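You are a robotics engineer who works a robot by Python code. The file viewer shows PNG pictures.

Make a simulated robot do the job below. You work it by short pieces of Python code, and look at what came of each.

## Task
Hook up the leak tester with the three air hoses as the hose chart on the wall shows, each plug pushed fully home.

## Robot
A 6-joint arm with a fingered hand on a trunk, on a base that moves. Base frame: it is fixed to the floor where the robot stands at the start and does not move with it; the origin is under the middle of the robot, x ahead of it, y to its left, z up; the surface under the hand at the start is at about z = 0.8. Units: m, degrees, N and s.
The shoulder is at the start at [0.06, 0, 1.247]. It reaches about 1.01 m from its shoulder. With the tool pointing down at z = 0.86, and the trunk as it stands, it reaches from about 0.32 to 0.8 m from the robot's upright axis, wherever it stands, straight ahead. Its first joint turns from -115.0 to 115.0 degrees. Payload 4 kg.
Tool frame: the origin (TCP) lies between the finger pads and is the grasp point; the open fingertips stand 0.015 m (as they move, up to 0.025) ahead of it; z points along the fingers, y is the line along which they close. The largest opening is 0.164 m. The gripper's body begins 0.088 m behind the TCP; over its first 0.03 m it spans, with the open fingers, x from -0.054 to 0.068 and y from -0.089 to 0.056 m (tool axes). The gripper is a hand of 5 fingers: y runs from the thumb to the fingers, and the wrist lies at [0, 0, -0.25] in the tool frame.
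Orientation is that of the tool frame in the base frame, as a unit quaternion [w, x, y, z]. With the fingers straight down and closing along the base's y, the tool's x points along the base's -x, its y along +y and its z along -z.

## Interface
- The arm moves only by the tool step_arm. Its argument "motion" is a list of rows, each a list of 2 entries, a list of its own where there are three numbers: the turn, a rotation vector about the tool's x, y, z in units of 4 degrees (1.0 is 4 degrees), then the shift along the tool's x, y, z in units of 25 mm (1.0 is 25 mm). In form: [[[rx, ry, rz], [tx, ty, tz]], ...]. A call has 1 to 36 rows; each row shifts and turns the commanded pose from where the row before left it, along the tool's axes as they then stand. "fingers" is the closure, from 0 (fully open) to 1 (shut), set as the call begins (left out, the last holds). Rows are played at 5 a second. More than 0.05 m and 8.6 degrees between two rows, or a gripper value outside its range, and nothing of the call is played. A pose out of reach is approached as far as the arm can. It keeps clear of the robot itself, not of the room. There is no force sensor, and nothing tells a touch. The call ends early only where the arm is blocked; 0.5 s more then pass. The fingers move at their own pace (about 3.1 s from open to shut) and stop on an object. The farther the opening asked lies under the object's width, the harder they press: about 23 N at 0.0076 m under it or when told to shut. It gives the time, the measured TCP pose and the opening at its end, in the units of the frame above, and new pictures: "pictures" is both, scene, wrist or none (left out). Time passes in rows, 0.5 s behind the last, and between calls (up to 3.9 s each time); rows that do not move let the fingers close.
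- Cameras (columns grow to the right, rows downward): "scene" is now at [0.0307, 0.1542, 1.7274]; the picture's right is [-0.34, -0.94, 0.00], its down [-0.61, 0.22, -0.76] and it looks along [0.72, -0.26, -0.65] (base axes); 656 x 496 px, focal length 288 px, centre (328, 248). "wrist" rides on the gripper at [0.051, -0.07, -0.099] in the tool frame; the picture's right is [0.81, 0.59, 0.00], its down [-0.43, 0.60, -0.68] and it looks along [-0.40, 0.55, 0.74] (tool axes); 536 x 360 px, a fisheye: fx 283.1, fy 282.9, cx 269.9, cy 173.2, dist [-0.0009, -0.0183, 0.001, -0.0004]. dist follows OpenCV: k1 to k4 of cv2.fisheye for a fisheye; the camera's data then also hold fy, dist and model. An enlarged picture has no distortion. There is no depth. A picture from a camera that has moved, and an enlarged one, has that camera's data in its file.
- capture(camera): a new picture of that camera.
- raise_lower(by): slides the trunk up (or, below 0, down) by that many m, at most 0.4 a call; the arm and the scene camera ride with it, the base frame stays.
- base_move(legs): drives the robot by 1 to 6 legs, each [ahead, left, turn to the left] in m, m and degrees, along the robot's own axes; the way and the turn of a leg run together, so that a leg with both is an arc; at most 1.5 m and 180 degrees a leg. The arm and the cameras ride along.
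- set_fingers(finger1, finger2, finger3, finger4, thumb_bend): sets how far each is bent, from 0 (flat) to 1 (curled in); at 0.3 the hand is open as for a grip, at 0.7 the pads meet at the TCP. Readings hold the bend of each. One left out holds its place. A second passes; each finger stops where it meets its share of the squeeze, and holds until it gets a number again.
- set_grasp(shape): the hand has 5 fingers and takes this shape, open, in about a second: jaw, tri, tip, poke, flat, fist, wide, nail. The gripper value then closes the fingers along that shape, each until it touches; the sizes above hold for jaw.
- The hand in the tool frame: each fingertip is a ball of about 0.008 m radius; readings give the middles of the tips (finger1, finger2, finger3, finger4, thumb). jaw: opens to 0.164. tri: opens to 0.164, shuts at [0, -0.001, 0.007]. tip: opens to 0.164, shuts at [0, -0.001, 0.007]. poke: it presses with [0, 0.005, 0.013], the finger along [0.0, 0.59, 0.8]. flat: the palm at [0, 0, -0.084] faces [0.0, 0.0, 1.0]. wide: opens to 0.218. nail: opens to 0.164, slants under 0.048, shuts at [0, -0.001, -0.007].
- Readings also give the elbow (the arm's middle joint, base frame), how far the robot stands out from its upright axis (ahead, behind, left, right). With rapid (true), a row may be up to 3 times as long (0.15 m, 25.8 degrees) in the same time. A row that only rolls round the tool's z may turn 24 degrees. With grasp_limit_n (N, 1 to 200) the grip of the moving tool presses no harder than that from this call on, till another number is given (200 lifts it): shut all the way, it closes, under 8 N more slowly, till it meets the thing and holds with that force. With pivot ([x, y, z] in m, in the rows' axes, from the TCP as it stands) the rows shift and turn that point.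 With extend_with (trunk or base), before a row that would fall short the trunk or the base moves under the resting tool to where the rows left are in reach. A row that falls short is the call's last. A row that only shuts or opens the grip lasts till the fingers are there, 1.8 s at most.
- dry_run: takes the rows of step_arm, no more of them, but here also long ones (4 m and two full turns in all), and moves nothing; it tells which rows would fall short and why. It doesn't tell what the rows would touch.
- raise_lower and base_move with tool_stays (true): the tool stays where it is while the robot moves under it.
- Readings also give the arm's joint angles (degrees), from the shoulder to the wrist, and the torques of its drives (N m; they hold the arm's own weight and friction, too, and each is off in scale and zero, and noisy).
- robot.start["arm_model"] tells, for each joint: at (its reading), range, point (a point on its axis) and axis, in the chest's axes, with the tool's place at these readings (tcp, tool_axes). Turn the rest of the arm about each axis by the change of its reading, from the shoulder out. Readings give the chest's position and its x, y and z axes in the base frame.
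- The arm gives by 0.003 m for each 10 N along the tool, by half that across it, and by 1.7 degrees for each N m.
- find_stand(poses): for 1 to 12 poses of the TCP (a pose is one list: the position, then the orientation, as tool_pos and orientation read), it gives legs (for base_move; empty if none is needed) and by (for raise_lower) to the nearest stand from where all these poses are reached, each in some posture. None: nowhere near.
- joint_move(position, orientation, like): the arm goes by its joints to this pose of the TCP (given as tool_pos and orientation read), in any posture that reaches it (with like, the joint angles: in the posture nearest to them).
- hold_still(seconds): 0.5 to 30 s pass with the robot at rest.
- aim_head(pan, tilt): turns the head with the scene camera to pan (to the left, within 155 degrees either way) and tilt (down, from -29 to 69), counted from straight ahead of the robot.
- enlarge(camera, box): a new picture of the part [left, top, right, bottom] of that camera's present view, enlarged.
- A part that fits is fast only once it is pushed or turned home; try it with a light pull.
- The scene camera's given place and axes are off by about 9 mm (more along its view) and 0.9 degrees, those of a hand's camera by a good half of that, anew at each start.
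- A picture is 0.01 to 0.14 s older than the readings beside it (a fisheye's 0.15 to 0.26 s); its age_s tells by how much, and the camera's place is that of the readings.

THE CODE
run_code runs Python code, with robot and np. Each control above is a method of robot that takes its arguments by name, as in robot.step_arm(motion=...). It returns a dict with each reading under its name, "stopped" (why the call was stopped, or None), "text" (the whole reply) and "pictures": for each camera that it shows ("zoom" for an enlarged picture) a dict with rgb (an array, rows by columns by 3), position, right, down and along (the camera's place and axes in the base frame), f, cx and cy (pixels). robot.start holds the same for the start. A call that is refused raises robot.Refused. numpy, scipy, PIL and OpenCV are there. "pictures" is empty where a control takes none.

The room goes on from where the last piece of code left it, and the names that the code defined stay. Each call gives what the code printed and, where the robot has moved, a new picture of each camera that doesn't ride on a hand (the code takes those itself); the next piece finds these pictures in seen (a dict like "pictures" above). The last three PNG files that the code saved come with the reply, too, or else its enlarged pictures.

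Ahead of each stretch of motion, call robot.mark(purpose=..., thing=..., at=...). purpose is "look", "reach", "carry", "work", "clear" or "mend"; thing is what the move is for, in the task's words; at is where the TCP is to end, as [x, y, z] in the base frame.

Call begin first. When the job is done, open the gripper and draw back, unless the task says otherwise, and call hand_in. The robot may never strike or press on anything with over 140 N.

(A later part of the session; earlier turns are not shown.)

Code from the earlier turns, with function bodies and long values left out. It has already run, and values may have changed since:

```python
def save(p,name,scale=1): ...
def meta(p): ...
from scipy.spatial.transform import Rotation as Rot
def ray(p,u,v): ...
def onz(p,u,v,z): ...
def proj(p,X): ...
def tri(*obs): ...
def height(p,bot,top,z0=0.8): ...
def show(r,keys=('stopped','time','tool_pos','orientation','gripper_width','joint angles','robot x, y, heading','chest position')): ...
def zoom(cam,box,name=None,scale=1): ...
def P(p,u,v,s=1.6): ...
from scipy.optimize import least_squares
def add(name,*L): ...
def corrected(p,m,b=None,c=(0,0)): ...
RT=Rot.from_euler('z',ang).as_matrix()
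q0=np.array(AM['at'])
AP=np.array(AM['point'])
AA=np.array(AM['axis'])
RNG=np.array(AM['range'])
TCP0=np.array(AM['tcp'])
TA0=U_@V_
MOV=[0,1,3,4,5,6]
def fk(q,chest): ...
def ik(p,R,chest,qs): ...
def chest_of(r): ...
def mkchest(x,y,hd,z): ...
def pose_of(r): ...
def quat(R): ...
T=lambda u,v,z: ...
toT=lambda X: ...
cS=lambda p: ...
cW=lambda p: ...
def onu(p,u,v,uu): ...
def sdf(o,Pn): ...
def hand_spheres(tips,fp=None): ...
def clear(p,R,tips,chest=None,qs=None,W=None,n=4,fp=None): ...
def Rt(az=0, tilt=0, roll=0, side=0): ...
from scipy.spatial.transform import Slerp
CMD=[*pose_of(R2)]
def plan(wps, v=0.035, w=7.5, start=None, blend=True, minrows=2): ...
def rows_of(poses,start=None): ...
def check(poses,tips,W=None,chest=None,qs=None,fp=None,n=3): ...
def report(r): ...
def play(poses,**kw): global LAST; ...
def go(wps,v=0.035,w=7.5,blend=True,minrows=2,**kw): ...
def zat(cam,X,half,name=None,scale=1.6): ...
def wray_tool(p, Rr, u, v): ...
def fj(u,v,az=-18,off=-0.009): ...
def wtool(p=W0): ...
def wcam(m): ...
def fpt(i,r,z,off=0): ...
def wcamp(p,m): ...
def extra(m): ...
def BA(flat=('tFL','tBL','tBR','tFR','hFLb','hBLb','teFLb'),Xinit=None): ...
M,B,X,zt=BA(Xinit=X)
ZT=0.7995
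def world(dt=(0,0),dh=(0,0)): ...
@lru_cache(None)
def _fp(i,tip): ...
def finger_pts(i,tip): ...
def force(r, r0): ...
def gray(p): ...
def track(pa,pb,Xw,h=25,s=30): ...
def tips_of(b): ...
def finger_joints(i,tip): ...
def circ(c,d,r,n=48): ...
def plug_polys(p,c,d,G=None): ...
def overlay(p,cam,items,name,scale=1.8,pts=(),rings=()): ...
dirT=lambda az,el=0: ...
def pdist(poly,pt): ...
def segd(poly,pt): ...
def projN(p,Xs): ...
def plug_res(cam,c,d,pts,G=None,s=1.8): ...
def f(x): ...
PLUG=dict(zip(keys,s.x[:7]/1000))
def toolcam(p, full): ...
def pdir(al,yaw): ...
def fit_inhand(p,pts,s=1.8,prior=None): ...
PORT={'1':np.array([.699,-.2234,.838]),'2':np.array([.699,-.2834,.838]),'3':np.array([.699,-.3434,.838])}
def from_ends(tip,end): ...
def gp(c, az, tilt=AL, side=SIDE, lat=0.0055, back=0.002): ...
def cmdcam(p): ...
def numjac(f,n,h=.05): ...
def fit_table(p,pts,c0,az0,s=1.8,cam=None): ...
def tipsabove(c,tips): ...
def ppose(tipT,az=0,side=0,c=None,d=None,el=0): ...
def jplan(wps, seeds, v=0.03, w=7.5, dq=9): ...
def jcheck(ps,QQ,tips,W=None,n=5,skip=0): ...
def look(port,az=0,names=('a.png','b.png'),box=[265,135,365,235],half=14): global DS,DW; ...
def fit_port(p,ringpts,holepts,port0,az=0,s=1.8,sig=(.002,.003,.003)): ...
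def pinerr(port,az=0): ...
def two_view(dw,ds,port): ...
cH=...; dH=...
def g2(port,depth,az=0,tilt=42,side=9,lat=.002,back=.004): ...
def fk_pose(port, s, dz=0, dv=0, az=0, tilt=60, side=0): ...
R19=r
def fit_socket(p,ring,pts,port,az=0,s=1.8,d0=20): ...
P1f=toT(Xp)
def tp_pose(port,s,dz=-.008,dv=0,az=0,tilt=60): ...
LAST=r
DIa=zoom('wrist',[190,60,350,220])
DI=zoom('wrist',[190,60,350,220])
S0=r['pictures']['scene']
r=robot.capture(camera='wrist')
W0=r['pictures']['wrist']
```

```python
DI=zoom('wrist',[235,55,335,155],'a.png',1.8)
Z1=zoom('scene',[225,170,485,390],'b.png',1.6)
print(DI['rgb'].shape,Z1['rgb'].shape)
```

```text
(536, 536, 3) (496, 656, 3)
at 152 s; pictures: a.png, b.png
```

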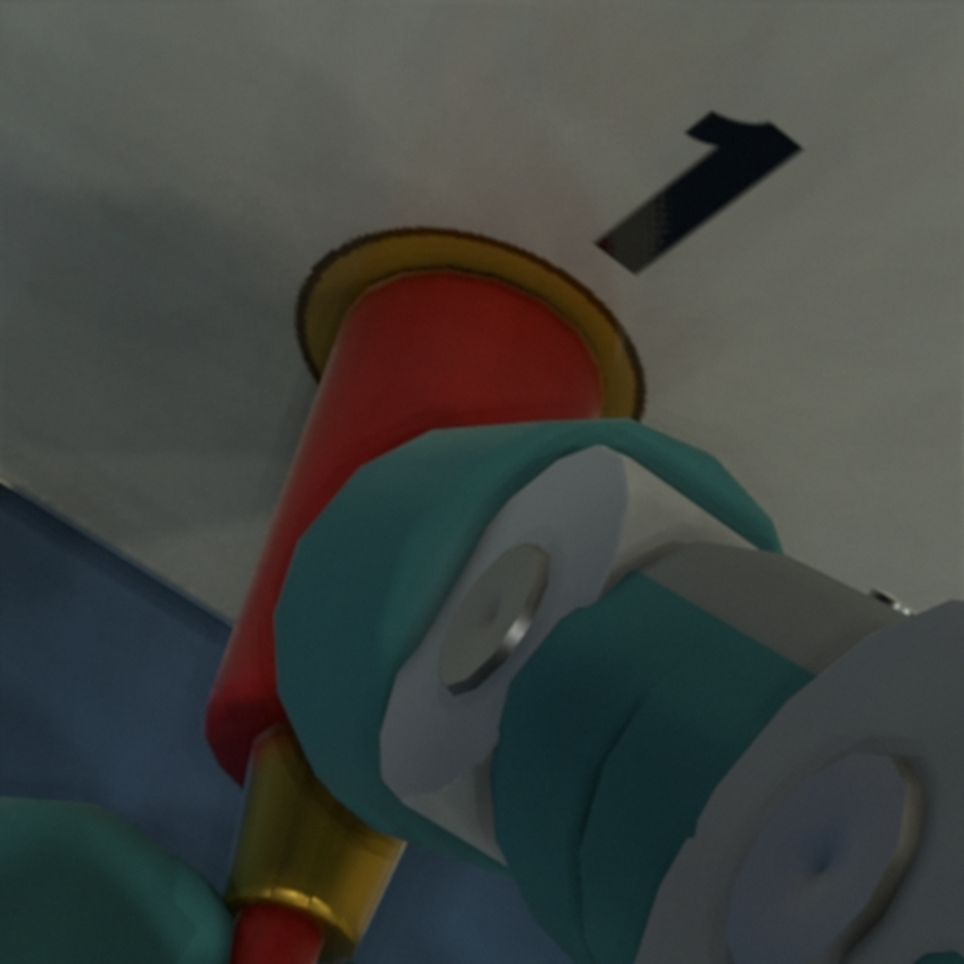

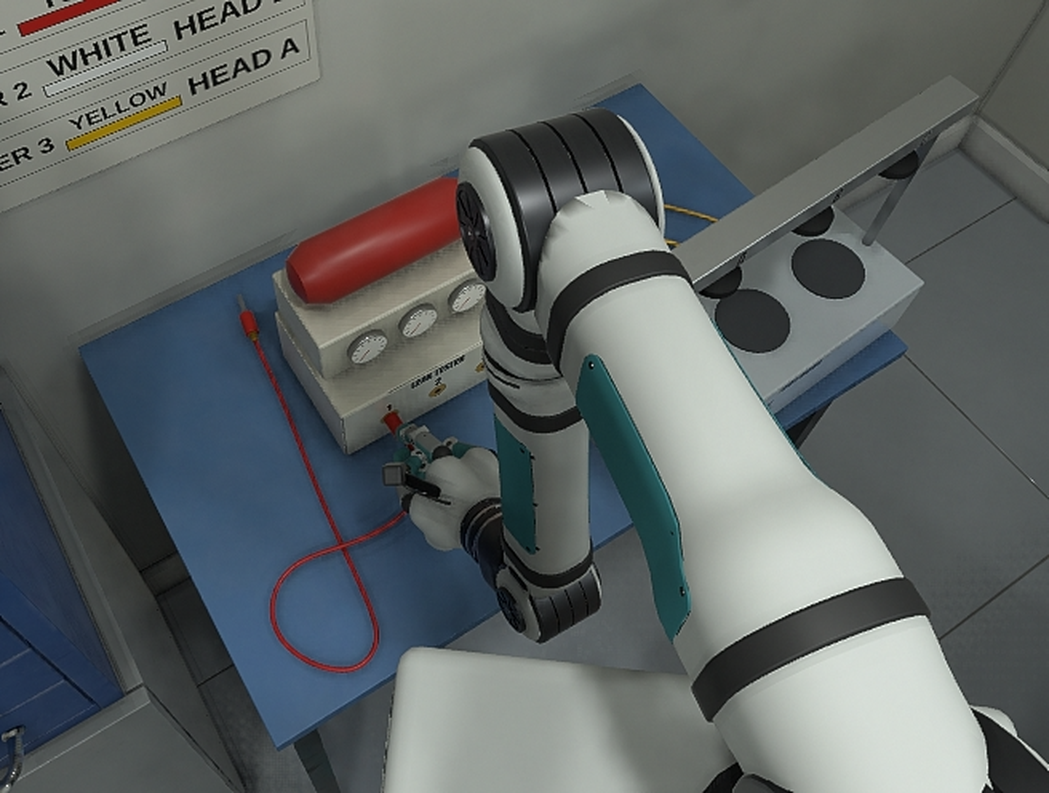

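```python
_=fit_socket(DI,[(297,315),(320,262),(380,233),(440,228),(520,250),(590,295),(635,355),(645,400),(315,380)],dict(bar=[(345,320),(385,283),(440,268),(500,282),(560,318),(598,370),(320,385),(260,570),(208,720),(215,755)],fer=[(230,880),(405,843),(362,940)]),P1f,d0=29)
c=cS(Z1)
for n,(x,y),z in [('hFRt',(922,283),.888),('postR',(869,243),.888),('discB',(752,321),.892),('discC',(828,269),.892),('barRB',(948,76),1.131),('barRF',(978,97),1.131),('tFR',(906,348),ZT),('tBR',(641,84),ZT),('tFL',(277,746),ZT),('tBL',(80,348),ZT),('teFLb',(347,454),ZT),('port2',(438,390),.838)]:
    print(n,toT(onz(*P(c,x,y),z)).round(4))
print({k:toT(v).round(4) for k,v in X.items()})
Z2=zoom('scene',[380,215,470,283],'a.png',1.6)
Z3=zoom('wrist',[400,170,536,330],'b.png',1.8)
```

```text
port offset [-2.  -0.5 -1.3] depth 29.9 yaw 1.9 pitch 0.3 sd [0.4 0.2 0.4 0.3 1.  2.1] maxres 2.8
hFRt [ 0.5107 -0.7964  0.888 ]
postR [ 0.5811 -0.7863  0.888 ]
discB [ 0.5702 -0.599   0.892 ]
discC [ 0.5776 -0.7175  0.892 ]
barRB [ 0.601  -0.7874  1.131 ]
barRF [ 0.567  -0.7905  1.131 ]
tFR [ 0.4797 -0.788   0.7995]
tBR [ 0.9746 -0.7913  0.7995]
tFL [0.4811 0.0266 0.7995]
tBL [0.9761 0.0242 0.7995]
teFLb [ 0.7015 -0.1711  0.7995]
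port2 [ 0.6991 -0.2844  0.838 ]
{'barBRt': array([ 0.5903, -0.5901,  1.1304]), 'barFRb': array([ 0.5533, -0.5884,  1.113 ]), 'barFRt': array([ 0.5559, -0.5896,  1.1308]), 'dA': array([ 0.5701, -0.2826,  0.8914]), 'dB': array([ 0.5689, -0.4004,  0.8938]), 'dC': array([ 0.5708, -0.5188,  0.8897]), 'g1': array([ 0.7347, -0.2231,  0.9239]), 'g2': array([ 0.7357, -0.2828,  0.9227]), 'g3': array([ 0.7355, -0.343 ,  0.9234]), 'hBLb': array([ 0.6424, -0.2055,  0.7993]), 'hBLt': array([ 0.6425, -0.2058,  0.8886]), 'hBRt': array([ 0.6443, -0.5918,  0.8921]), 'hFLb': array([ 0.4978, -0.208 ,  0.7994]), 'hFLt': array([ 0.4978, -0.2067,  0.8865]), 'hFRt': array([ 0.499 , -0.5933,  0.8884]), 'p1': array([ 0.6979, -0.2234,  0.8381]), 'p2': array([ 0.6987, -0.2834,  0.8371]), 'pA': array([ 0.4961, -0.2404,  0.838 ]), 'pB': array([ 0.4963, -0.3004,  0.8389]), 'pC': array([ 0.4968, -0.3609,  0.8377]), 'r1f': array([ 0.8787, -0.1085,  0.8106]), 'r1tip': array([ 0.9456, -0.1204,  0.8092]), 'r2f': array([ 0.8728, -0.1475,  0.8083]), 'r2tip': array([ 0.9382, -0.1598,  0.8102]), 'tBL': array([0.9758, 0.0255, 0.7989]), 'tBR': array([ 0.975 , -0.7886,  0.7992]), 'tFL': array([0.477 , 0.0255, 0.7992]), 'tFR': array([ 0.478 , -0.7904,  0.7992]), 'teFLb': array([ 0.7   , -0.1706,  0.7993]), 'teFLt': array([ 0.6992, -0.1705,  0.8878]), 'upFLt': array([ 0.7438, -0.1751,  0.9583]), 'upFRt': array([ 0.7405, -0.3875,  0.9642]), 'w1b0': array([ 0.7282, -0.4589,  0.8079]), 'w1b1': array([ 0.7233, -0.4873,  0.808 ]), 'y1f': array([ 0.8359, -0.6109,  0.8137]), 'y1tip': array([ 0.8831, -0.5628,  0.8087]), 'y2f': array([ 0.8034, -0.5806,  0.8142]), 'y2tip': array([ 0.8461, -0.5292,  0.8092])}
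at 152 s; pictures: a.png, b.png
```

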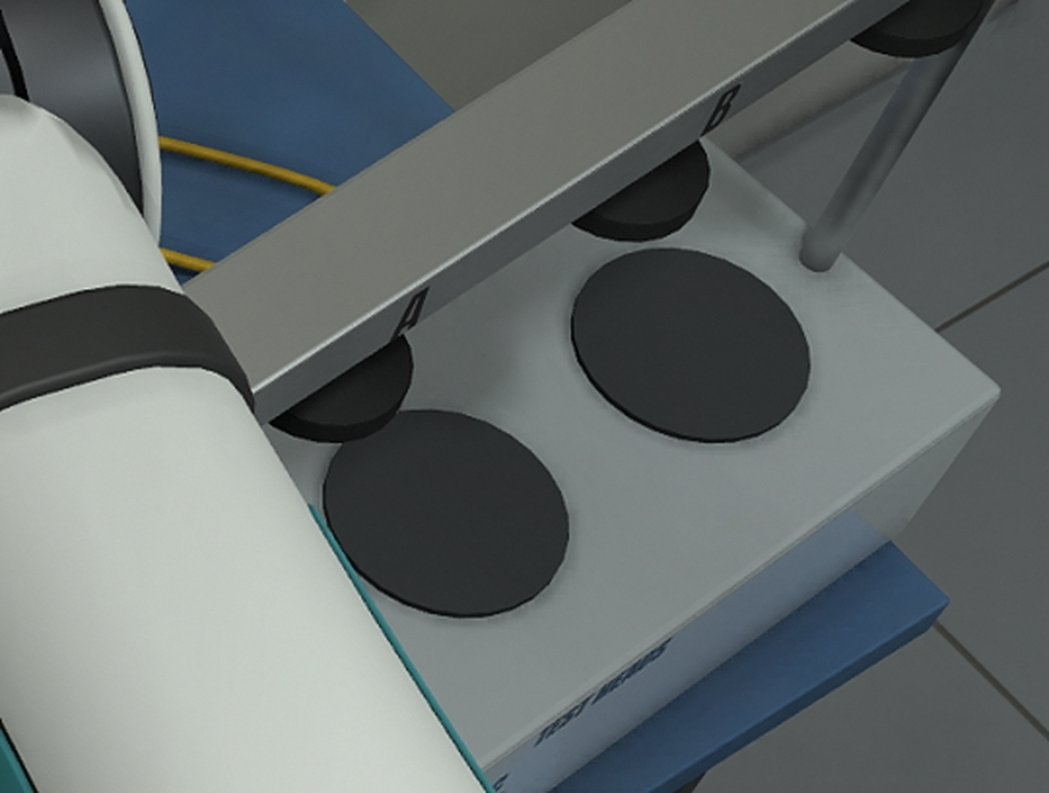

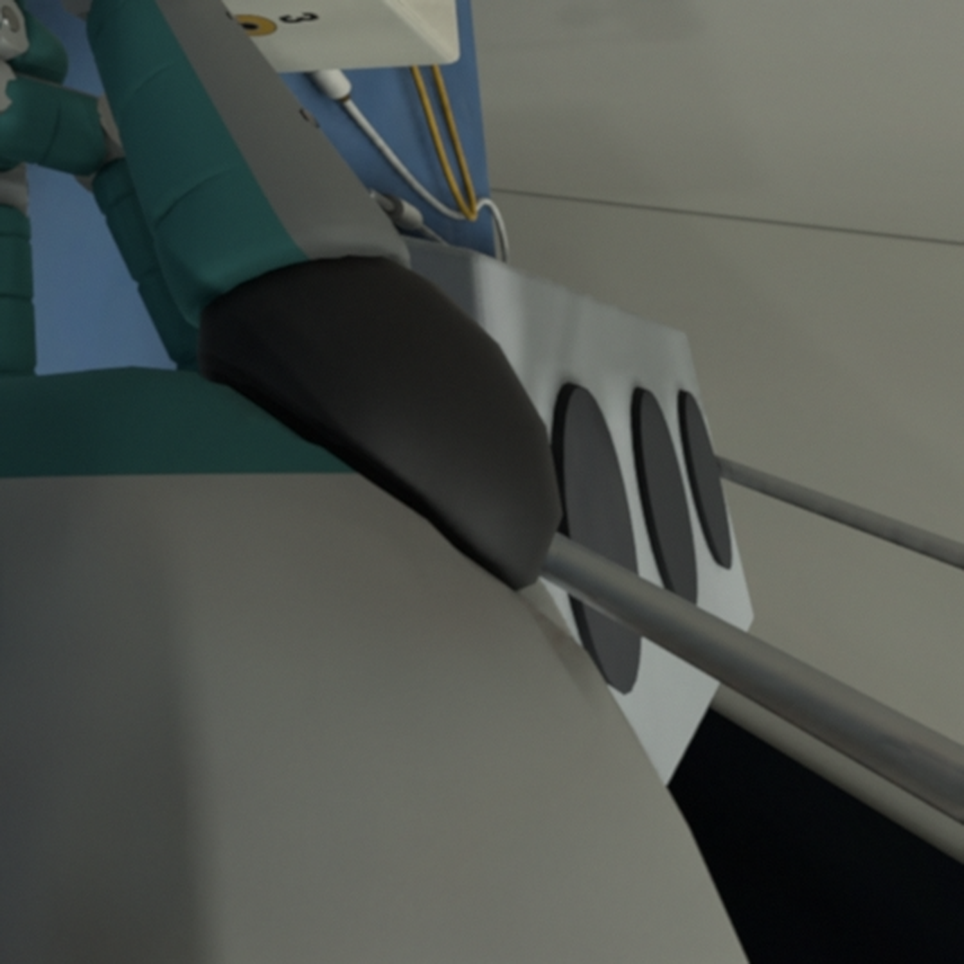

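```python
cw=cmdcam(Z3)
for n,(x,y),z in [('hFLt',(668,787),.888),('hBLt',(478,255),.888),('hBRt',(686,333),.888),('hFRt',(754,615),.888),('Wa rear',(341,92),ZT+.0078),('Wb rear',(414,219),ZT+.0078),('Wb front',(393,208),ZT+.0078),('teFRb',(280,73),ZT),('port3',(250,25),.838)]:
    print(n,toT(onz(*P(cw,x,y,1.8),z)).round(4))
HC0=np.array([.570,-.400])
def sdf(o,Pn):
    if o[0]=='rot':
        _,inner,c,yaw=o; R=Rot.from_euler('z',-yaw,degrees=True).as_matrix()
        return sdf(inner,(Pn-[*c,0])@R.T+[*HC0,0])
    if o[0]=='cap':
        _,a,b,r=o; t=np.clip((Pn-a)@(b-a)/((b-a)@(b-a)),0,1); return np.linalg.norm(Pn-a-t[:,None]*(b-a),axis=1)-r
    if o[0]=='box':
        c=(o[1]+o[2])/2;h=(o[2]-o[1])/2;q=np.abs(Pn-c)-h
    else:
        q=np.c_[np.linalg.norm(Pn[:,:2]-o[1],axis=1)-o[2],np.abs(Pn[:,2]-(o[3]+o[4])/2)-(o[4]-o[3])/2]
    return np.linalg.norm(np.maximum(q,0),axis=1)+np.minimum(q.max(1),0)
def world2(hc,yaw,plugs=()):
    W=world()
    for k in list(W):
        if k in('head','bar') or k[:4] in('post','disc') or k[:3]=='pad': W[k]=('rot',W[k],np.array(hc),yaw)
    for n,p,az in plugs:
        d=toT(dirT(az)); W['plug'+n]=('cap',np.array(p),np.array(p)-d*.03,.008)
    return W
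def Hd(x,hc=None,yaw=None):
    hc=HC if hc is None else hc; yaw=HY if yaw is None else yaw
    return Rot.from_euler('z',yaw,degrees=True).apply(np.array(x)-[*HC0,0])+[*hc,0]
HC=np.array([.568,-.599]);HY=3.3
WORLD=world2(HC,HY,[('1',PORT['1'],0)])
for n in('hFLt','hBLt','hBRt','hFRt','pA','pB','pC'): print(n,Hd(toT(X[n])).round(4))
```

```text
hFLt [ 0.4843 -0.5422  0.888 ]
hBLt [ 0.6286 -0.4021  0.888 ]
hBRt [ 0.6524 -0.8061  0.888 ]
hFRt [ 0.5026 -0.823   0.888 ]
Wa rear [ 0.7199 -0.4898  0.8073]
Wb rear [ 0.6656 -0.5924  0.8073]
Wb front [ 0.6654 -0.5605  0.8073]
teFRb [ 0.7117 -0.435   0.7995]
port3 [ 0.6955 -0.3429  0.838 ]
hFLt [ 0.4848 -0.4102  0.8865]
hBLt [ 0.6292 -0.4009  0.8886]
hBRt [ 0.6532 -0.7862  0.8921]
hFRt [ 0.5083 -0.7961  0.8884]
pA [ 0.485  -0.4439  0.838 ]
pB [ 0.4887 -0.5038  0.8389]
pC [ 0.4926 -0.5642  0.8377]
at 152 s; pictures: none, as the robot has not moved
```

```python
ch=chest_of(LAST)
PRE2=tips_of([.60,1,.648,.648,.89])
def allik(p,R,ch=None):
    ch=ch or chest_of(LAST); out=[]
    for q5 in(-120,-40,40,120):
        for q6 in(-40,40):
            for q7 in(-120,0,120):
                q,e=ik(p,R,ch,[0,60,0,90,q5,q6,q7])
                if e<2e-4 and not any(np.abs(q-o).max()<2 for o in out): out.append(q)
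    return [o.round(0) for o in out]
for nm,ps in [('grip Wa',gp([.7235,-.4765,ZT+.0102],80,side=-2.5,lat=.007,back=.001)),('port2',ppose(PORT['2']+[-.01,0,0],side=9)),('port2 s2',tp_pose(PORT['2'],.025,dz=-.005)),('port3',ppose(PORT['3']+[-.01,0,0],side=9)),('port3 s2',tp_pose(PORT['3'],.025,dz=-.005)),('port3 s2 far',tp_pose(PORT['3'],.06,dz=-.005))]:
    for q in allik(*ps): print(nm,q,clear(*ps,PRE2,ch,q,n=5)[2])
```

```text
grip Wa [  -3.   88.    0.   52. -163.  -45.   71.] [('cam/head', -4), ('f4/table', 1), ('f1/table', 1), ('f3/table', 6), ('fore/bar', 14)]
grip Wa [  -3.   88.    0.   52.   17.   45. -109.] [('cam/head', -4), ('f4/table', 1), ('f1/table', 1), ('f3/table', 6), ('fore/bar', 15)]
port2 [ -17.   65.    0.  103. -120.  -14.  118.] [('f3/tlow', 22), ('f2/tlow', 27), ('f1/plug1', 27), ('f4/table', 30), ('f3/table', 34)]
port2 [-17.  65.   0. 103.  60.  14. -62.] [('f3/tlow', 22), ('f2/tlow', 27), ('f1/plug1', 27), ('f4/table', 30), ('f3/table', 34)]
port2 s2 [-15.  83.   0. 110. -21. -72. 103.] [('f1/tlow', -2), ('f3/table', 16), ('f4/table', 16), ('f4/tlow', 20), ('f3/tlow', 20)]
port2 s2 [-15.  83.   0. 110. 159.  72. -77.] [('f1/tlow', -2), ('f3/table', 16), ('f4/table', 16), ('f4/tlow', 20), ('f3/tlow', 20)]
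port3 [ -10.   67.    0.   98. -133.  -17.  124.] [('fore/bar', -16), ('wrist/bar', -6), ('f4/head', -3), ('fore/postL', -2), ('wrist/postL', 3)]
port3 [-10.  67.   0.  98.  47.  17. -56.] [('fore/bar', -16), ('wrist/bar', -6), ('f4/head', -3), ('fore/postL', -2), ('wrist/postL', 3)]
port3 s2 [ -5.  82.   0. 106. -30. -68. 103.] [('f1/tlow', -2), ('palm/head', 7), ('f2/head', 10), ('palm/postL', 12), ('f3/table', 16)]
port3 s2 [ -5.  82.   0. 106. 149.  68. -77.] [('f1/tlow', -2), ('palm/head', 7), ('f2/head', 10), ('palm/postL', 12), ('f3/table', 16)]
port3 s2 far [ -1.  83.   0. 110. -33. -71. 100.] [('palm/head', 9), ('f2/head', 11), ('palm/postL', 12), ('f2/postL', 16), ('f3/table', 16)]
port3 s2 far [ -1.  83.   0. 110. 147.  71. -80.] [('palm/head', 9), ('f2/head', 11), ('palm/postL', 12), ('f2/postL', 16), ('f3/table', 16)]
at 152 s; pictures: none, as the robot has not moved
```

```python
cWa=np.array([.7235,-.4765]); azWa=85
p0,R0=CMD
w1=(p0+T(-.012,0,.045),R0)
w2=(T(.655,-.285,.935),Rt(az=0,tilt=22,side=-6,roll=130))
w3=(T(.700,-.40,.935),Rt(az=60,tilt=10,side=0,roll=108))
hv=gp([*cWa,ZT+.0102+.05],azWa,side=-2.5,lat=.007,back=.001)
for w in(w1,w2,w3,hv): print(allik(*w))
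```

```text
[array([-24.,  77.,   0., 123., -12., -80., 103.])]
[array([-24.,  51.,   0., 121.,   0., -14.,  24.])]
[array([  -9.,   61.,    0.,   88., -161.,  -33.,   93.]), array([ -9.,  61.,   0.,  88.,  19.,  33., -87.])]
[array([  -3.,   80.,    0.,   58., -164.,  -46.,   67.]), array([  -3.,   80.,    0.,   58.,   16.,   46., -113.])]
at 152 s; pictures: none, as the robot has not moved
```

```python
w1=(p0+T(-.008,0,.04),Rt(az=0,tilt=55,roll=198))
ps,QQ=jplan([w1,w2,w3,hv],[None,[-24,51,0,121,0,-14,24],[-9,61,0,88,19,33,-87],[-3,80,0,58,16,46,-113]],v=.035,w=8.2,dq=10)
ok=jcheck(ps,QQ,PRE2,skip=2,n=7); print(ok)
for i in range(4): print(toT(ps[i][0]).round(3),clear(*ps[i],PRE2)[2])
```

```text
[[ -25.   84.    0.  115.  -11.  -79.  104.]
 [ -25.   74.    0.  123.  -11.  -72.  104.]
 [ -24.   51.    0.  121.    0.  -14.   24.]
 [  -9.   61.    0.   88.   19.   33.  -87.]
 [  -3.   80.    0.   58.   16.   46. -113.]]
27 rows [('f3/tup', (0, 20)), ('cam/postL', (9, 21)), ('f1/tlow', (13, 5)), ('f3/tank', (16, 22)), ('f3/gauges', (17, 18)), ('f4/plug1', (22, 2)), ('f3/tlow', (22, 17))]
every row is in reach
False
[ 0.648 -0.221  0.854] [('f3/plug1', 9), ('f4/plug1', 11), ('f1/plug1', 21), ('f1/tlow', 22)]
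[ 0.644 -0.222  0.877] [('f3/plug1', 22), ('f4/plug1', 22), ('f1/tlow', 26), ('f1/plug1', 44)]
[ 0.648 -0.23   0.883] [('f4/plug1', 22), ('f1/tlow', 23), ('f3/plug1', 28), ('f3/tlow', 47)]
[ 0.652 -0.239  0.884] [('f1/tlow', 18), ('f4/plug1', 22), ('f3/plug1', 33), ('f3/tlow', 42)]
at 152 s; pictures: scene
```

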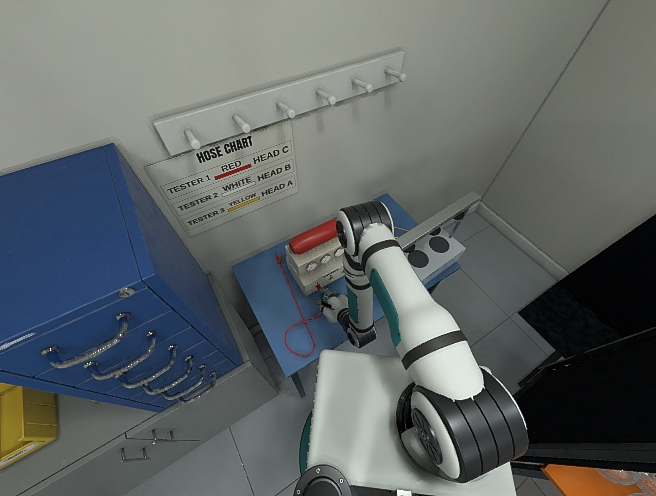

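```python
from scipy.interpolate import CubicSpline
import time
def rotm(a,th):
    K=np.array([[0,-a[2],a[1]],[a[2],0,-a[0]],[-a[1],a[0],0]]); th=np.asarray(th)[:,None,None]
    return np.eye(3)+np.sin(th)*K+(1-np.cos(th))*(K@K)
def fkN(Q,chest):
    cp,cR=chest; n=len(Q); R=np.tile(np.eye(3),(n,1,1)); t=np.zeros((n,3)); pts=[]
    for i in range(7):
        pts.append(cp+(R@AP[i]+t)@cR.T)
        if i==2: continue
        Ri=rotm(AA[i]/np.linalg.norm(AA[i]),np.radians(Q[:,i]-q0[i]))
        t=t+np.einsum('nij,nj->ni',R,AP[i]-Ri@AP[i]); R=R@Ri
    return cp+(R@TCP0+t)@cR.T,cR@R@TA0,np.stack(pts,1)
def spheresN(Q,chest,S):
    p,R,pts=fkN(Q,chest); C=p[:,None]+np.einsum('nij,kj->nki',R,S[0]); s=np.linspace(0,1,9)
    Cf=pts[:,5][:,None]+(pts[:,4]-pts[:,5])[:,None]*s[None,:,None]
    C=np.concatenate([C,Cf,pts[:,3][:,None],((pts[:,3]+pts[:,4])/2)[:,None]],1); r=np.r_[S[1],.044+.012*s,.08,.07]
    return C@RT,r,p,R
def mkS(tips,held=False):
    S=hand_spheres(tips)
    if held: S+=[('plug',cH+dH*a,r) for a,r in[(-.02,.005),(-.008,.008),(.008,.008),(.02,.003),(.03,.003),(.0405,.003)]]
    return np.array([s[1] for s in S]),np.array([s[2] for s in S]),[s[0] for s in S]+['fore']*9+['elbow']*2
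def clearN(Q,chest,S,W):
    C,r,p,R=spheresN(Q,chest,S); n,k,_=C.shape
    return np.stack([(sdf(o,C.reshape(-1,3)).reshape(n,k)-r) for o in W.values()],2),p,R
def optpath(qa,qb,mids,tips,held=False,margin=.025,W=None,N=41,zmax=None,extra=None):
    W=W or WORLD; ch=chest_of(LAST); S=mkS(tips,held); K=len(mids); t=np.linspace(0,1,N); tk=np.linspace(0,1,K+2)
    def Qof(x):
        Qk=np.zeros((K+2,7)); Qk[0]=qa;Qk[-1]=qb;Qk[1:-1][:,MOV]=x.reshape(K,6); return CubicSpline(tk,Qk,bc_type='natural')
    D0=clearN(np.array([qa,qb]),ch,S,W)[0].min(1)
    mg=np.minimum(margin,np.minimum(D0[0][None]+.25*t[:,None],D0[1][None]+.25*(1-t[:,None])))
    def f(x):
        Q=Qof(x)(t); D,p,R=clearN(Q,ch,S,W); d=D.min(1)
        dR=np.linalg.norm((R[1:]-R[:-1]).reshape(-1,9),axis=1)/1.414
        r=[np.maximum(mg-d,0).ravel()*300,np.diff(p,axis=0).ravel()*40,dR*6,np.diff(Q,axis=0).ravel()/25,np.diff(Q,2,axis=0).ravel()/2,np.diff(p,2,axis=0).ravel()*200,
           np.maximum(Q-(RNG[:,1]-3),0)[2:-2,MOV].ravel(),np.maximum((RNG[:,0]+3)-Q,0)[2:-2,MOV].ravel()]
        if zmax: r.append(np.maximum(p[:,2]-zmax,0)*100)
        if extra: r.append(extra(Q,p@RT,R))
        return np.concatenate(r)
    sol=least_squares(f,np.array(mids,float)[:,MOV].ravel(),diff_step=1e-4,max_nfev=40,x_scale=10)
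    return Qof(sol.x)(np.linspace(0,1,241))
def jrows(F,end=None,v=.035,w=8.2,dq=10):
    ch=chest_of(LAST); p,R,_=fkN(F,ch)
    d=np.maximum.reduce([np.linalg.norm(np.diff(p,axis=0),axis=1)/v,np.degrees(Rot.from_matrix(R[1:]@R[:-1].transpose(0,2,1)).magnitude())/w,np.abs(np.diff(F,axis=0)).max(1)/dq,np.full(len(F)-1,1e-6)])
    S=np.r_[0,np.cumsum(d)]; tot=S[-1]; ramp=min(2,tot/2); n=int(np.ceil(tot+ramp))
    tt=np.linspace(0,1,n*20+1); a=min(.5,max(ramp,1)/n); vel=np.minimum(1,np.minimum(tt,1-tt)/a); s=np.r_[0,np.cumsum((vel[1:]+vel[:-1])/2)]; s=s/s[-1]*tot
    QQ=np.array([np.interp(s[20::20],S,F[:,k]) for k in range(7)]).T
    p,R,_=fkN(QQ,ch); out=[(a,Rot.from_matrix(b).as_matrix()) for a,b in zip(p,R)]
    if end is not None: out[-1]=(np.array(end[0]),end[1])
    return out,QQ
def qof(ps,seed):
    q,e=ik(*ps,chest_of(LAST),seed); assert e<2e-4,(e,q); return q
def qline(pa,pb,qa,n=20):
    sl=Slerp([0,1],Rot.from_matrix([pa[1],pb[1]])); Q=[];q=qa
    for s in np.linspace(0,1,n): q=qof((pa[0]+(pb[0]-pa[0])*s,sl(s).as_matrix()),q); Q.append(q)
    return np.array(Q)
def pcheck(ps,QQ,tips,held=False,W=None,n=6,show=True):
    W=W or WORLD; S=mkS(tips,held); D=clearN(QQ,chest_of(LAST),S,W)[0]; out={}
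    for j,k in enumerate(W):
        i,s=np.unravel_index(D[:,:,j].argmin(),D.shape[:2]); out[S[2][s]+'/'+k]=(round(D[i,s,j]*1000),int(i))
    print(len(ps),'rows',sorted(out.items(),key=lambda kv:kv[1])[:n]); print('qmin',QQ.min(0).round(0),'qmax',QQ.max(0).round(0))
    if show: print(np.array([toT(p[0]) for p in ps[::3]]).round(3).tolist())
    t=robot.dry_run(motion=rows_of(ps[:36]))['text'].split('\n')[0]; print(t); return t.startswith('every')
t0=time.time()
qa=qof(CMD,LAST['joint angles']); L1=qline(CMD,w1,qa); qb=qof(hv,[-3,80,0,58,16,46,-113])
F=optpath(L1[-1],qb,[[-25,60,0,122,-5,-40,60],[-20,52,0,112,5,0,0],[-12,58,0,92,15,25,-60],[-6,68,0,72,18,40,-100]],PRE2)
ps,QQ=jrows(np.r_[L1,F[1:]],hv); print(time.time()-t0); ok=pcheck(ps,QQ,PRE2); print(QQ[::3].round(0))
```

```text
9.61641240119934
28 rows [('f3/plug1', (10, 0)), ('f1/tlow', (23, 0)), ('f2/tup', (25, 18)), ('cam/postL', (25, 19)), ('f3/table', (26, 0)), ('f1/head', (28, 27))]
qmin [ -25.   55.    0.   58.  -17.  -77. -113.] qmax [ -3.  82.   0. 124.  16.  46. 104.]
[[0.647, -0.221, 0.854], [0.647, -0.242, 0.89], [0.649, -0.281, 0.901], [0.654, -0.319, 0.909], [0.667, -0.359, 0.92], [0.68, -0.399, 0.927], [0.696, -0.43, 0.924], [0.712, -0.453, 0.91], [0.724, -0.47, 0.886], [0.73, -0.479, 0.867]]
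every row is in reach
[[ -25.   82.    0.  117.  -11.  -77.  104.]
 [ -22.   68.    0.  124.  -13.  -60.   91.]
 [ -18.   61.    0.  123.  -16.  -40.   71.]
 [ -17.   56.    0.  118.  -17.  -20.   50.]
 [ -16.   55.    0.  110.  -14.   -1.   24.]
 [ -14.   57.    0.   99.   -7.   16.   -5.]
 [ -11.   62.    0.   87.   -0.   28.  -35.]
 [  -8.   68.    0.   76.    7.   37.  -64.]
 [  -5.   75.    0.   65.   13.   43.  -94.]
 [  -3.   80.    0.   58.   16.   46. -113.]]
at 152 s; pictures: scene
```

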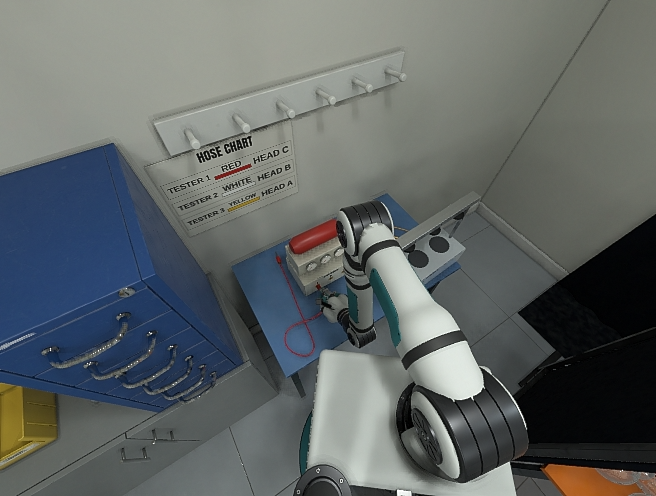

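```python
robot.mark(purpose='clear',thing='red hose plug at tester port 1',at=w1[0].tolist())
r=robot.set_fingers(finger1=.60,finger3=.648,finger4=.648); print(r['bend'],r['fingertips'])
robot.mark(purpose='reach',thing='white hose plug',at=hv[0].tolist())
r=play(ps,pictures='wrist'); W1=r['pictures']['wrist']
W1=robot.capture(camera='wrist')['pictures']['wrist']; save(W1,'w.png',1.8)
DG=zoom('wrist',[185,55,385,255],'a.png',1.8)
Z1=zoom('scene',[225,170,485,390],'b.png',1.6)
```

```text
[0.58, 1.0, 0.62, 0.64, 0.86] [[0.0299, -0.0097, 0.0107], [-0.0133, -0.017, -0.0516], [-0.0139, 0.0186, 0.0095], [-0.0185, -0.0065, 0.0064], [0.0, 0.0184, -0.0208]]
t 159.2 stop None T [ 0.7307 -0.482   0.8683] err(mm,T) [ 0.7 -2.5  1.6] rot [-0.1  0.   0.2] w 0.0305 q [-3.5, 79.3, 0.0, 59.5, 16.2, 45.9, -113.5] tau [1.04, -29.15, 2.05, -8.41, 0.37, 0.22, -0.28]
at 159 s; pictures: scene, w.png, a.png, b.png
```

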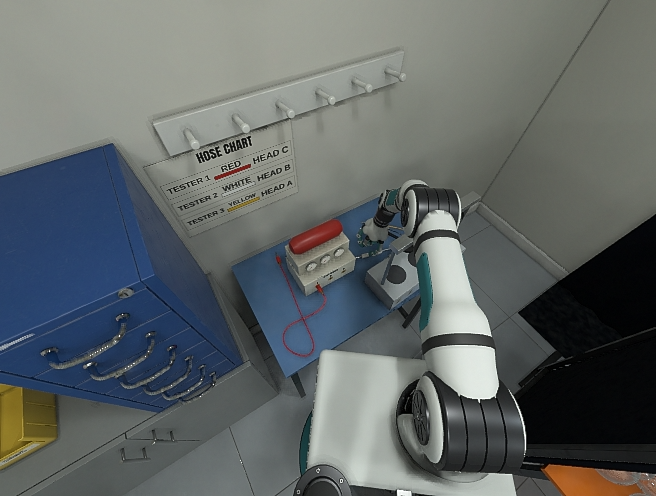

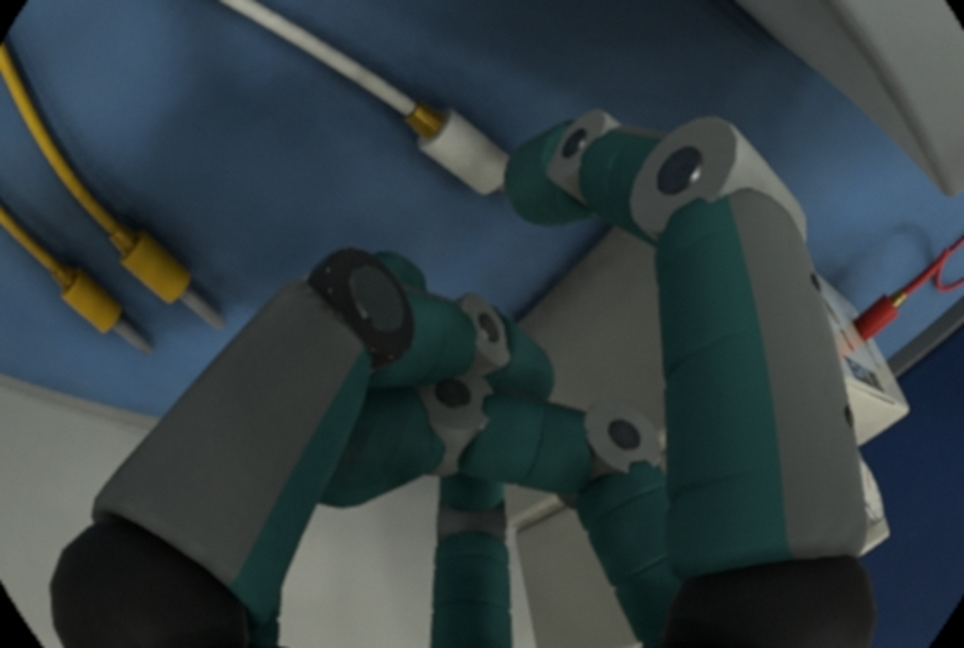

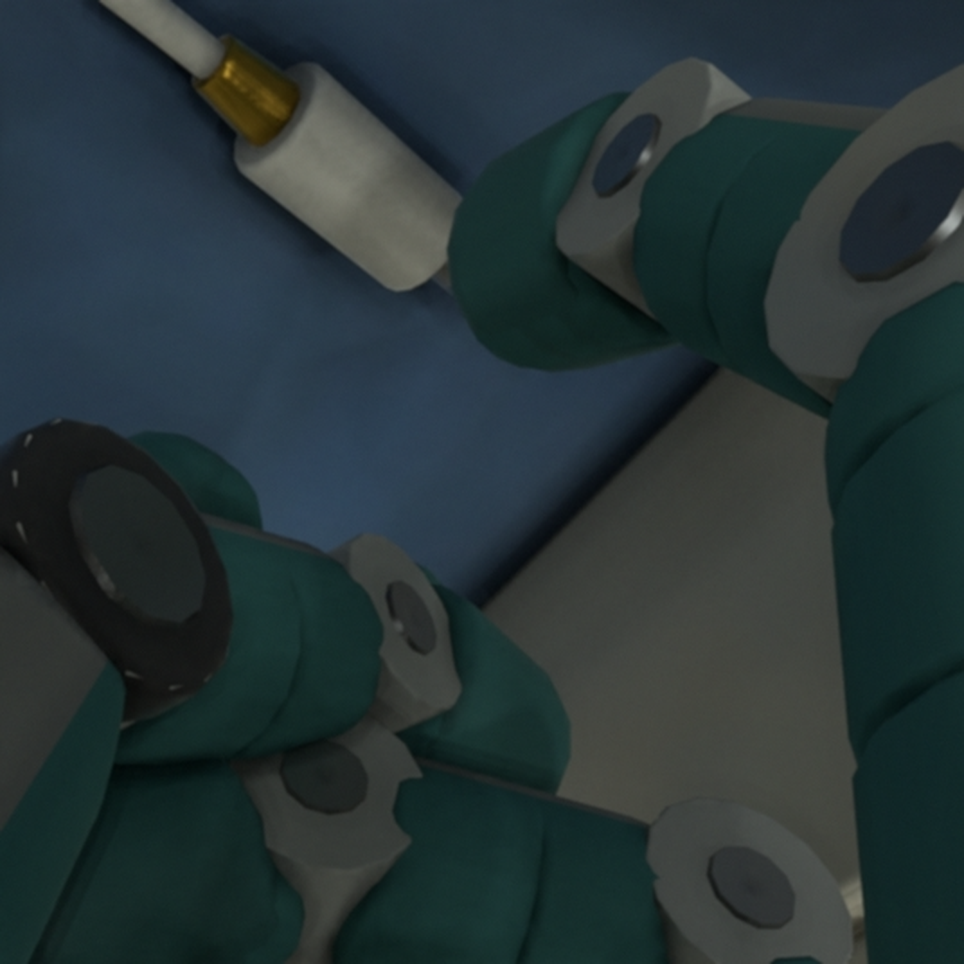

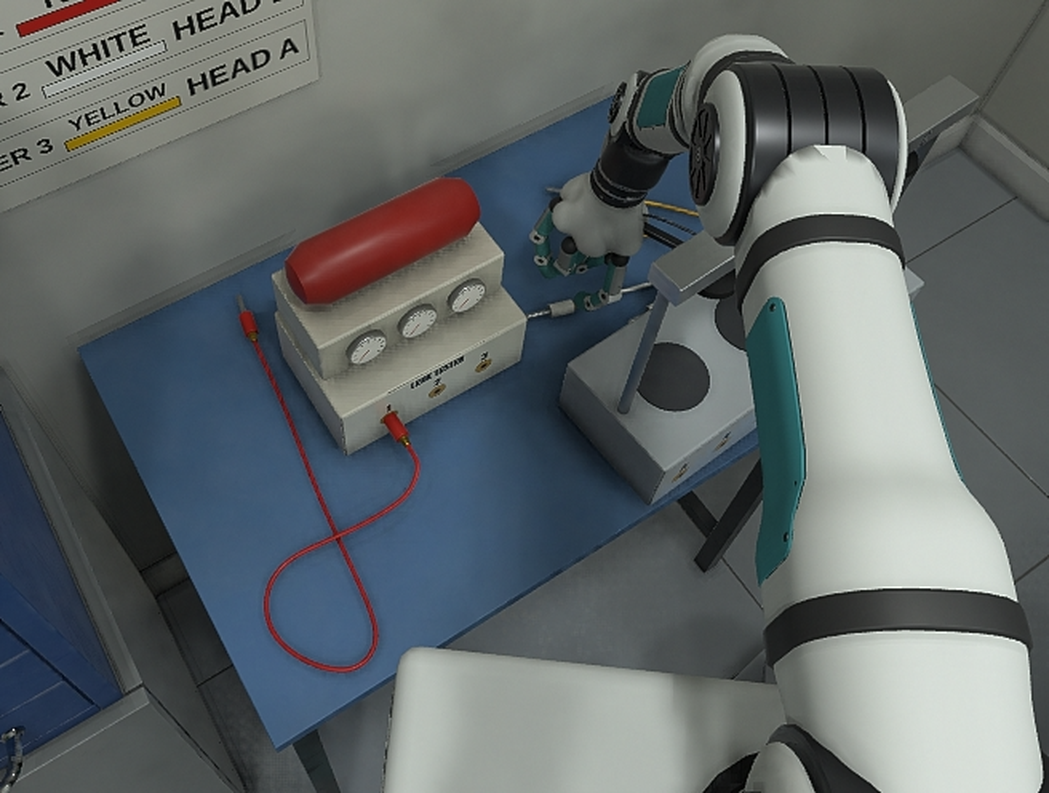

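```python
cWa,azWa=fit_table(DG,dict(bar=[(302,64),(320,68),(390,132),(458,197),(440,268),(405,290),(385,285),(310,228),(240,172),(236,150)],fer=[(228,37),(262,60),(197,90),(220,117)],pin=[(437,282),(450,295)]),cWa,80)
overlay(DG,cmdcam(DG),[(T(*cWa,ZT+PLUG['br']),dirT(azWa))],'a.png')
c=cS(Z1)
for n,(x,y),z in [('Wa tip',(528,318),ZT+.0078),('Wa bar',(563,308),ZT+.0078),('Wb tip',(630,321),ZT+.0078),('Wb pin',(648,309),ZT+.0078),('hBLt',(568,365),.888),('hFLt',(665,473),.888),('hFLb',(652,502),ZT),('hBLb',(559,406),ZT),('postL',(624,410),.888),('teFRb',(521,359),ZT),('teFLb',(347,454),ZT),('teFRt',(527,318),.888)]:
    print(n,toT(onz(*P(c,x,y),z)).round(4))
cw=cmdcam(W1)
for n,(x,y),z in [('y1 tip',(150,351),ZT+.0078),('y1 end',(55,270),ZT+.0078),('y2 tip',(221,326),ZT+.0078),('y2 end',(114,232),ZT+.0078),('hBLb',(952,193),ZT),('hBLt',(952,193),.888),('hB',(733,2),ZT),('teFRb',(612,228),ZT)]:
    print(n,toT(onz(*P(cw,x,y,1.8),z)).round(4))
tipsR=LAST['fingertips']
for az in(azWa,azWa+6):
  for side,tilt in[(-2.5,12),(0,12),(0,10),(2,10)]:
    g=gp([*cWa,ZT+.0102],az,tilt=tilt,side=side,lat=.007,back=.001); q=qof(g,LAST['joint angles']); print(az,side,tilt,clear(*g,tipsR,chest_of(LAST),q,n=5)[2])
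Z4=zoom('scene',[360,225,420,270],'b.png',1.6)
```

```text
table fit [ 727.  -474.1   74.3] maxres 0.8
Wa tip [ 0.7386 -0.4342  0.8073]
Wa bar [ 0.7286 -0.4772  0.8073]
Wb tip [ 0.6733 -0.5333  0.8073]
Wb pin [ 0.6754 -0.5617  0.8073]
hBLt [ 0.6316 -0.4009  0.888 ]
hFLt [ 0.484  -0.4102  0.888 ]
hFLb [ 0.4867 -0.4178  0.7995]
hBLb [ 0.6295 -0.4007  0.7995]
postL [ 0.5595 -0.4184  0.888 ]
teFRb [ 0.701  -0.399   0.7995]
teFLb [ 0.702  -0.1717  0.7995]
teFRt [ 0.7013 -0.3977  0.888 ]
y1 tip [ 0.8819 -0.5637  0.8073]
y1 end [ 0.8384 -0.6129  0.8073]
y2 tip [ 0.847  -0.5305  0.8073]
y2 end [ 0.8056 -0.5827  0.8073]
hBLb [ 0.5894 -0.2019  0.7995]
hBLt [ 0.6304 -0.407   0.888 ]
hB [ 0.6352 -0.428   0.7995]
teFRb [ 0.735  -0.3978  0.7995]
74.2631284301695 -2.5 12 [('cam/head', -4), ('f4/table', 1), ('f1/table', 3), ('f3/table', 5), ('fore/bar', 16)]
74.2631284301695 0 12 [('cam/head', -1), ('f4/table', -1), ('f1/table', 4), ('f3/table', 4), ('fore/bar', 20)]
74.2631284301695 0 10 [('f4/table', 0), ('cam/head', 2), ('f1/table', 4), ('f3/table', 4), ('fore/bar', 24)]
74.2631284301695 2 10 [('f4/table', -1), ('f3/table', 3), ('f1/table', 4), ('cam/head', 5), ('fore/bar', 25)]
80.2631284301695 -2.5 12 [('cam/head', -4), ('f4/table', 1), ('f1/table', 3), ('f3/table', 5), ('fore/bar', 18)]
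80.2631284301695 0 12 [('f4/table', -1), ('cam/head', 0), ('f1/table', 4), ('f3/table', 4), ('fore/bar', 22)]
80.2631284301695 0 10 [('f4/table', 0), ('cam/head', 3), ('f1/table', 4), ('f3/table', 4), ('fore/bar', 26)]
80.2631284301695 2 10 [('f4/table', -1), ('f3/table', 3), ('f1/table', 4), ('cam/head', 7), ('fore/bar', 26)]
at 159 s; pictures: a.png, b.png
```

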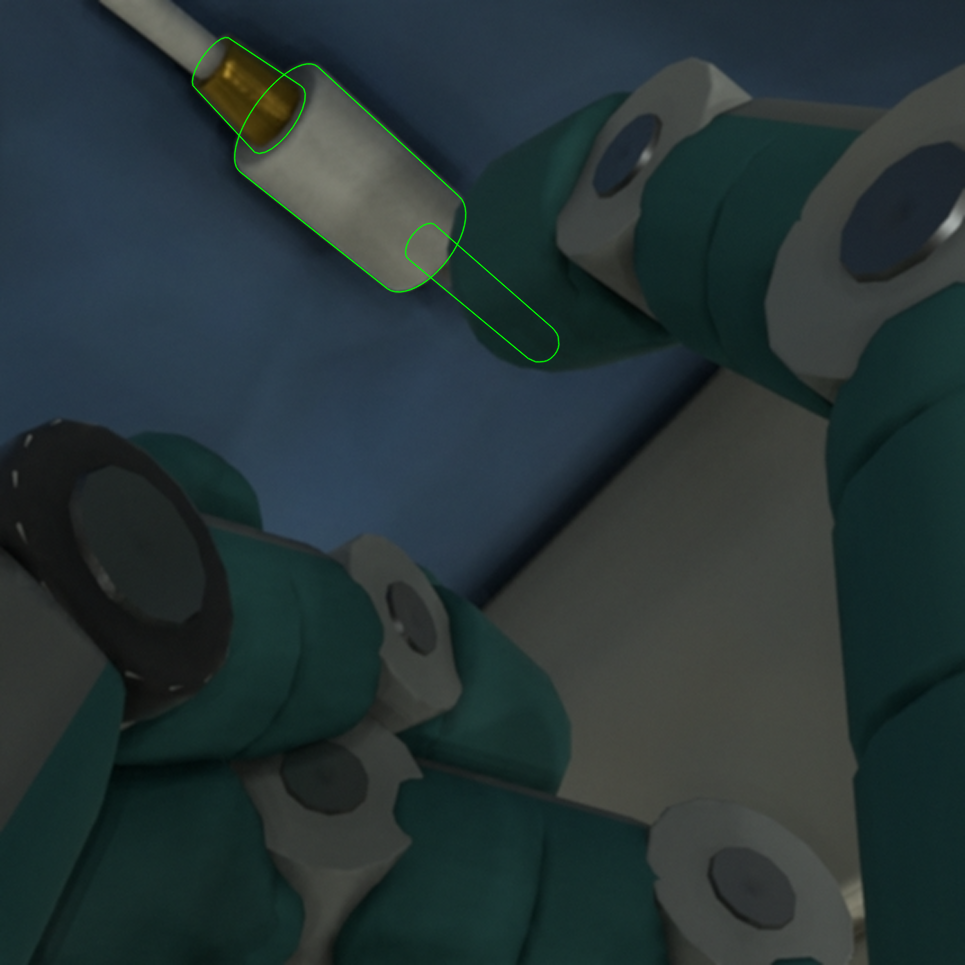

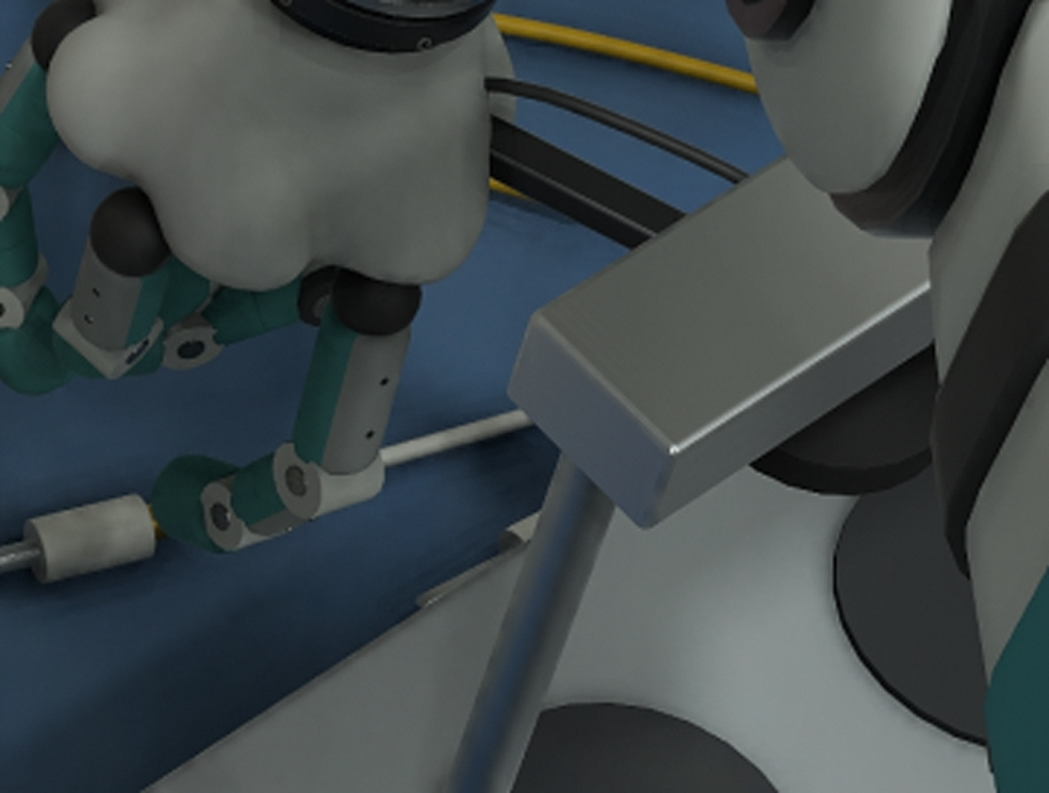

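```python
g=gp([*cWa,ZT+.0106],azWa+2,tilt=10,side=-.5,lat=.007,back=.001); print(toT(g[0]))
ps=plan([(g[0]+[0,0,.018],g[1]),g],v=.012,w=4)
check(ps,tipsR,n=5)
robot.mark(purpose='reach',thing='white hose plug',at=g[0].tolist())
r0=LAST
r=play(ps); print(force(r,r0),r['fingertips'])
DG=zoom('wrist',[205,75,365,235]); overlay(DG,cmdcam(DG),[(T(*cWa,ZT+PLUG['br']),dirT(azWa))],'a.png')
Z4=zoom('scene',[355,230,415,275],'b.png',1.6)
```

```text
[ 0.7332 -0.4779  0.8169]
7 rows, ikerr 0.0 qend [  -5.   87.    0.   52.   14.   44. -102.] qmin [  -5.   80.    0.   52.   14.   44. -112.] qmax [  -4.   87.    0.   59.   16.   46. -102.] [('f4/table', (1, 6)), ('cam/head', (2, 6)), ('f1/table', (4, 6)), ('f3/table', (5, 6)), ('fore/bar', (24, 6))]
t 161.1 stop None T [ 0.7347 -0.4784  0.819 ] err(mm,T) [ 1.5 -0.5  2.1] rot [-0.1  0.1  0.2] w 0.0306 q [-4.5, 87.0, 0.0, 52.0, 13.6, 44.6, -101.7] tau [1.25, -28.39, 2.09, -8.24, 0.2, 0.35, -0.22]
[-0.8 -0.1 -0.4] [[0.027, -0.0089, 0.0051], [-0.0146, -0.0172, -0.051], [-0.012, 0.0155, 0.0067], [-0.0189, -0.0055, 0.0066], [0.0001, 0.0172, -0.0187]]
at 161 s; pictures: scene, a.png, b.png
```

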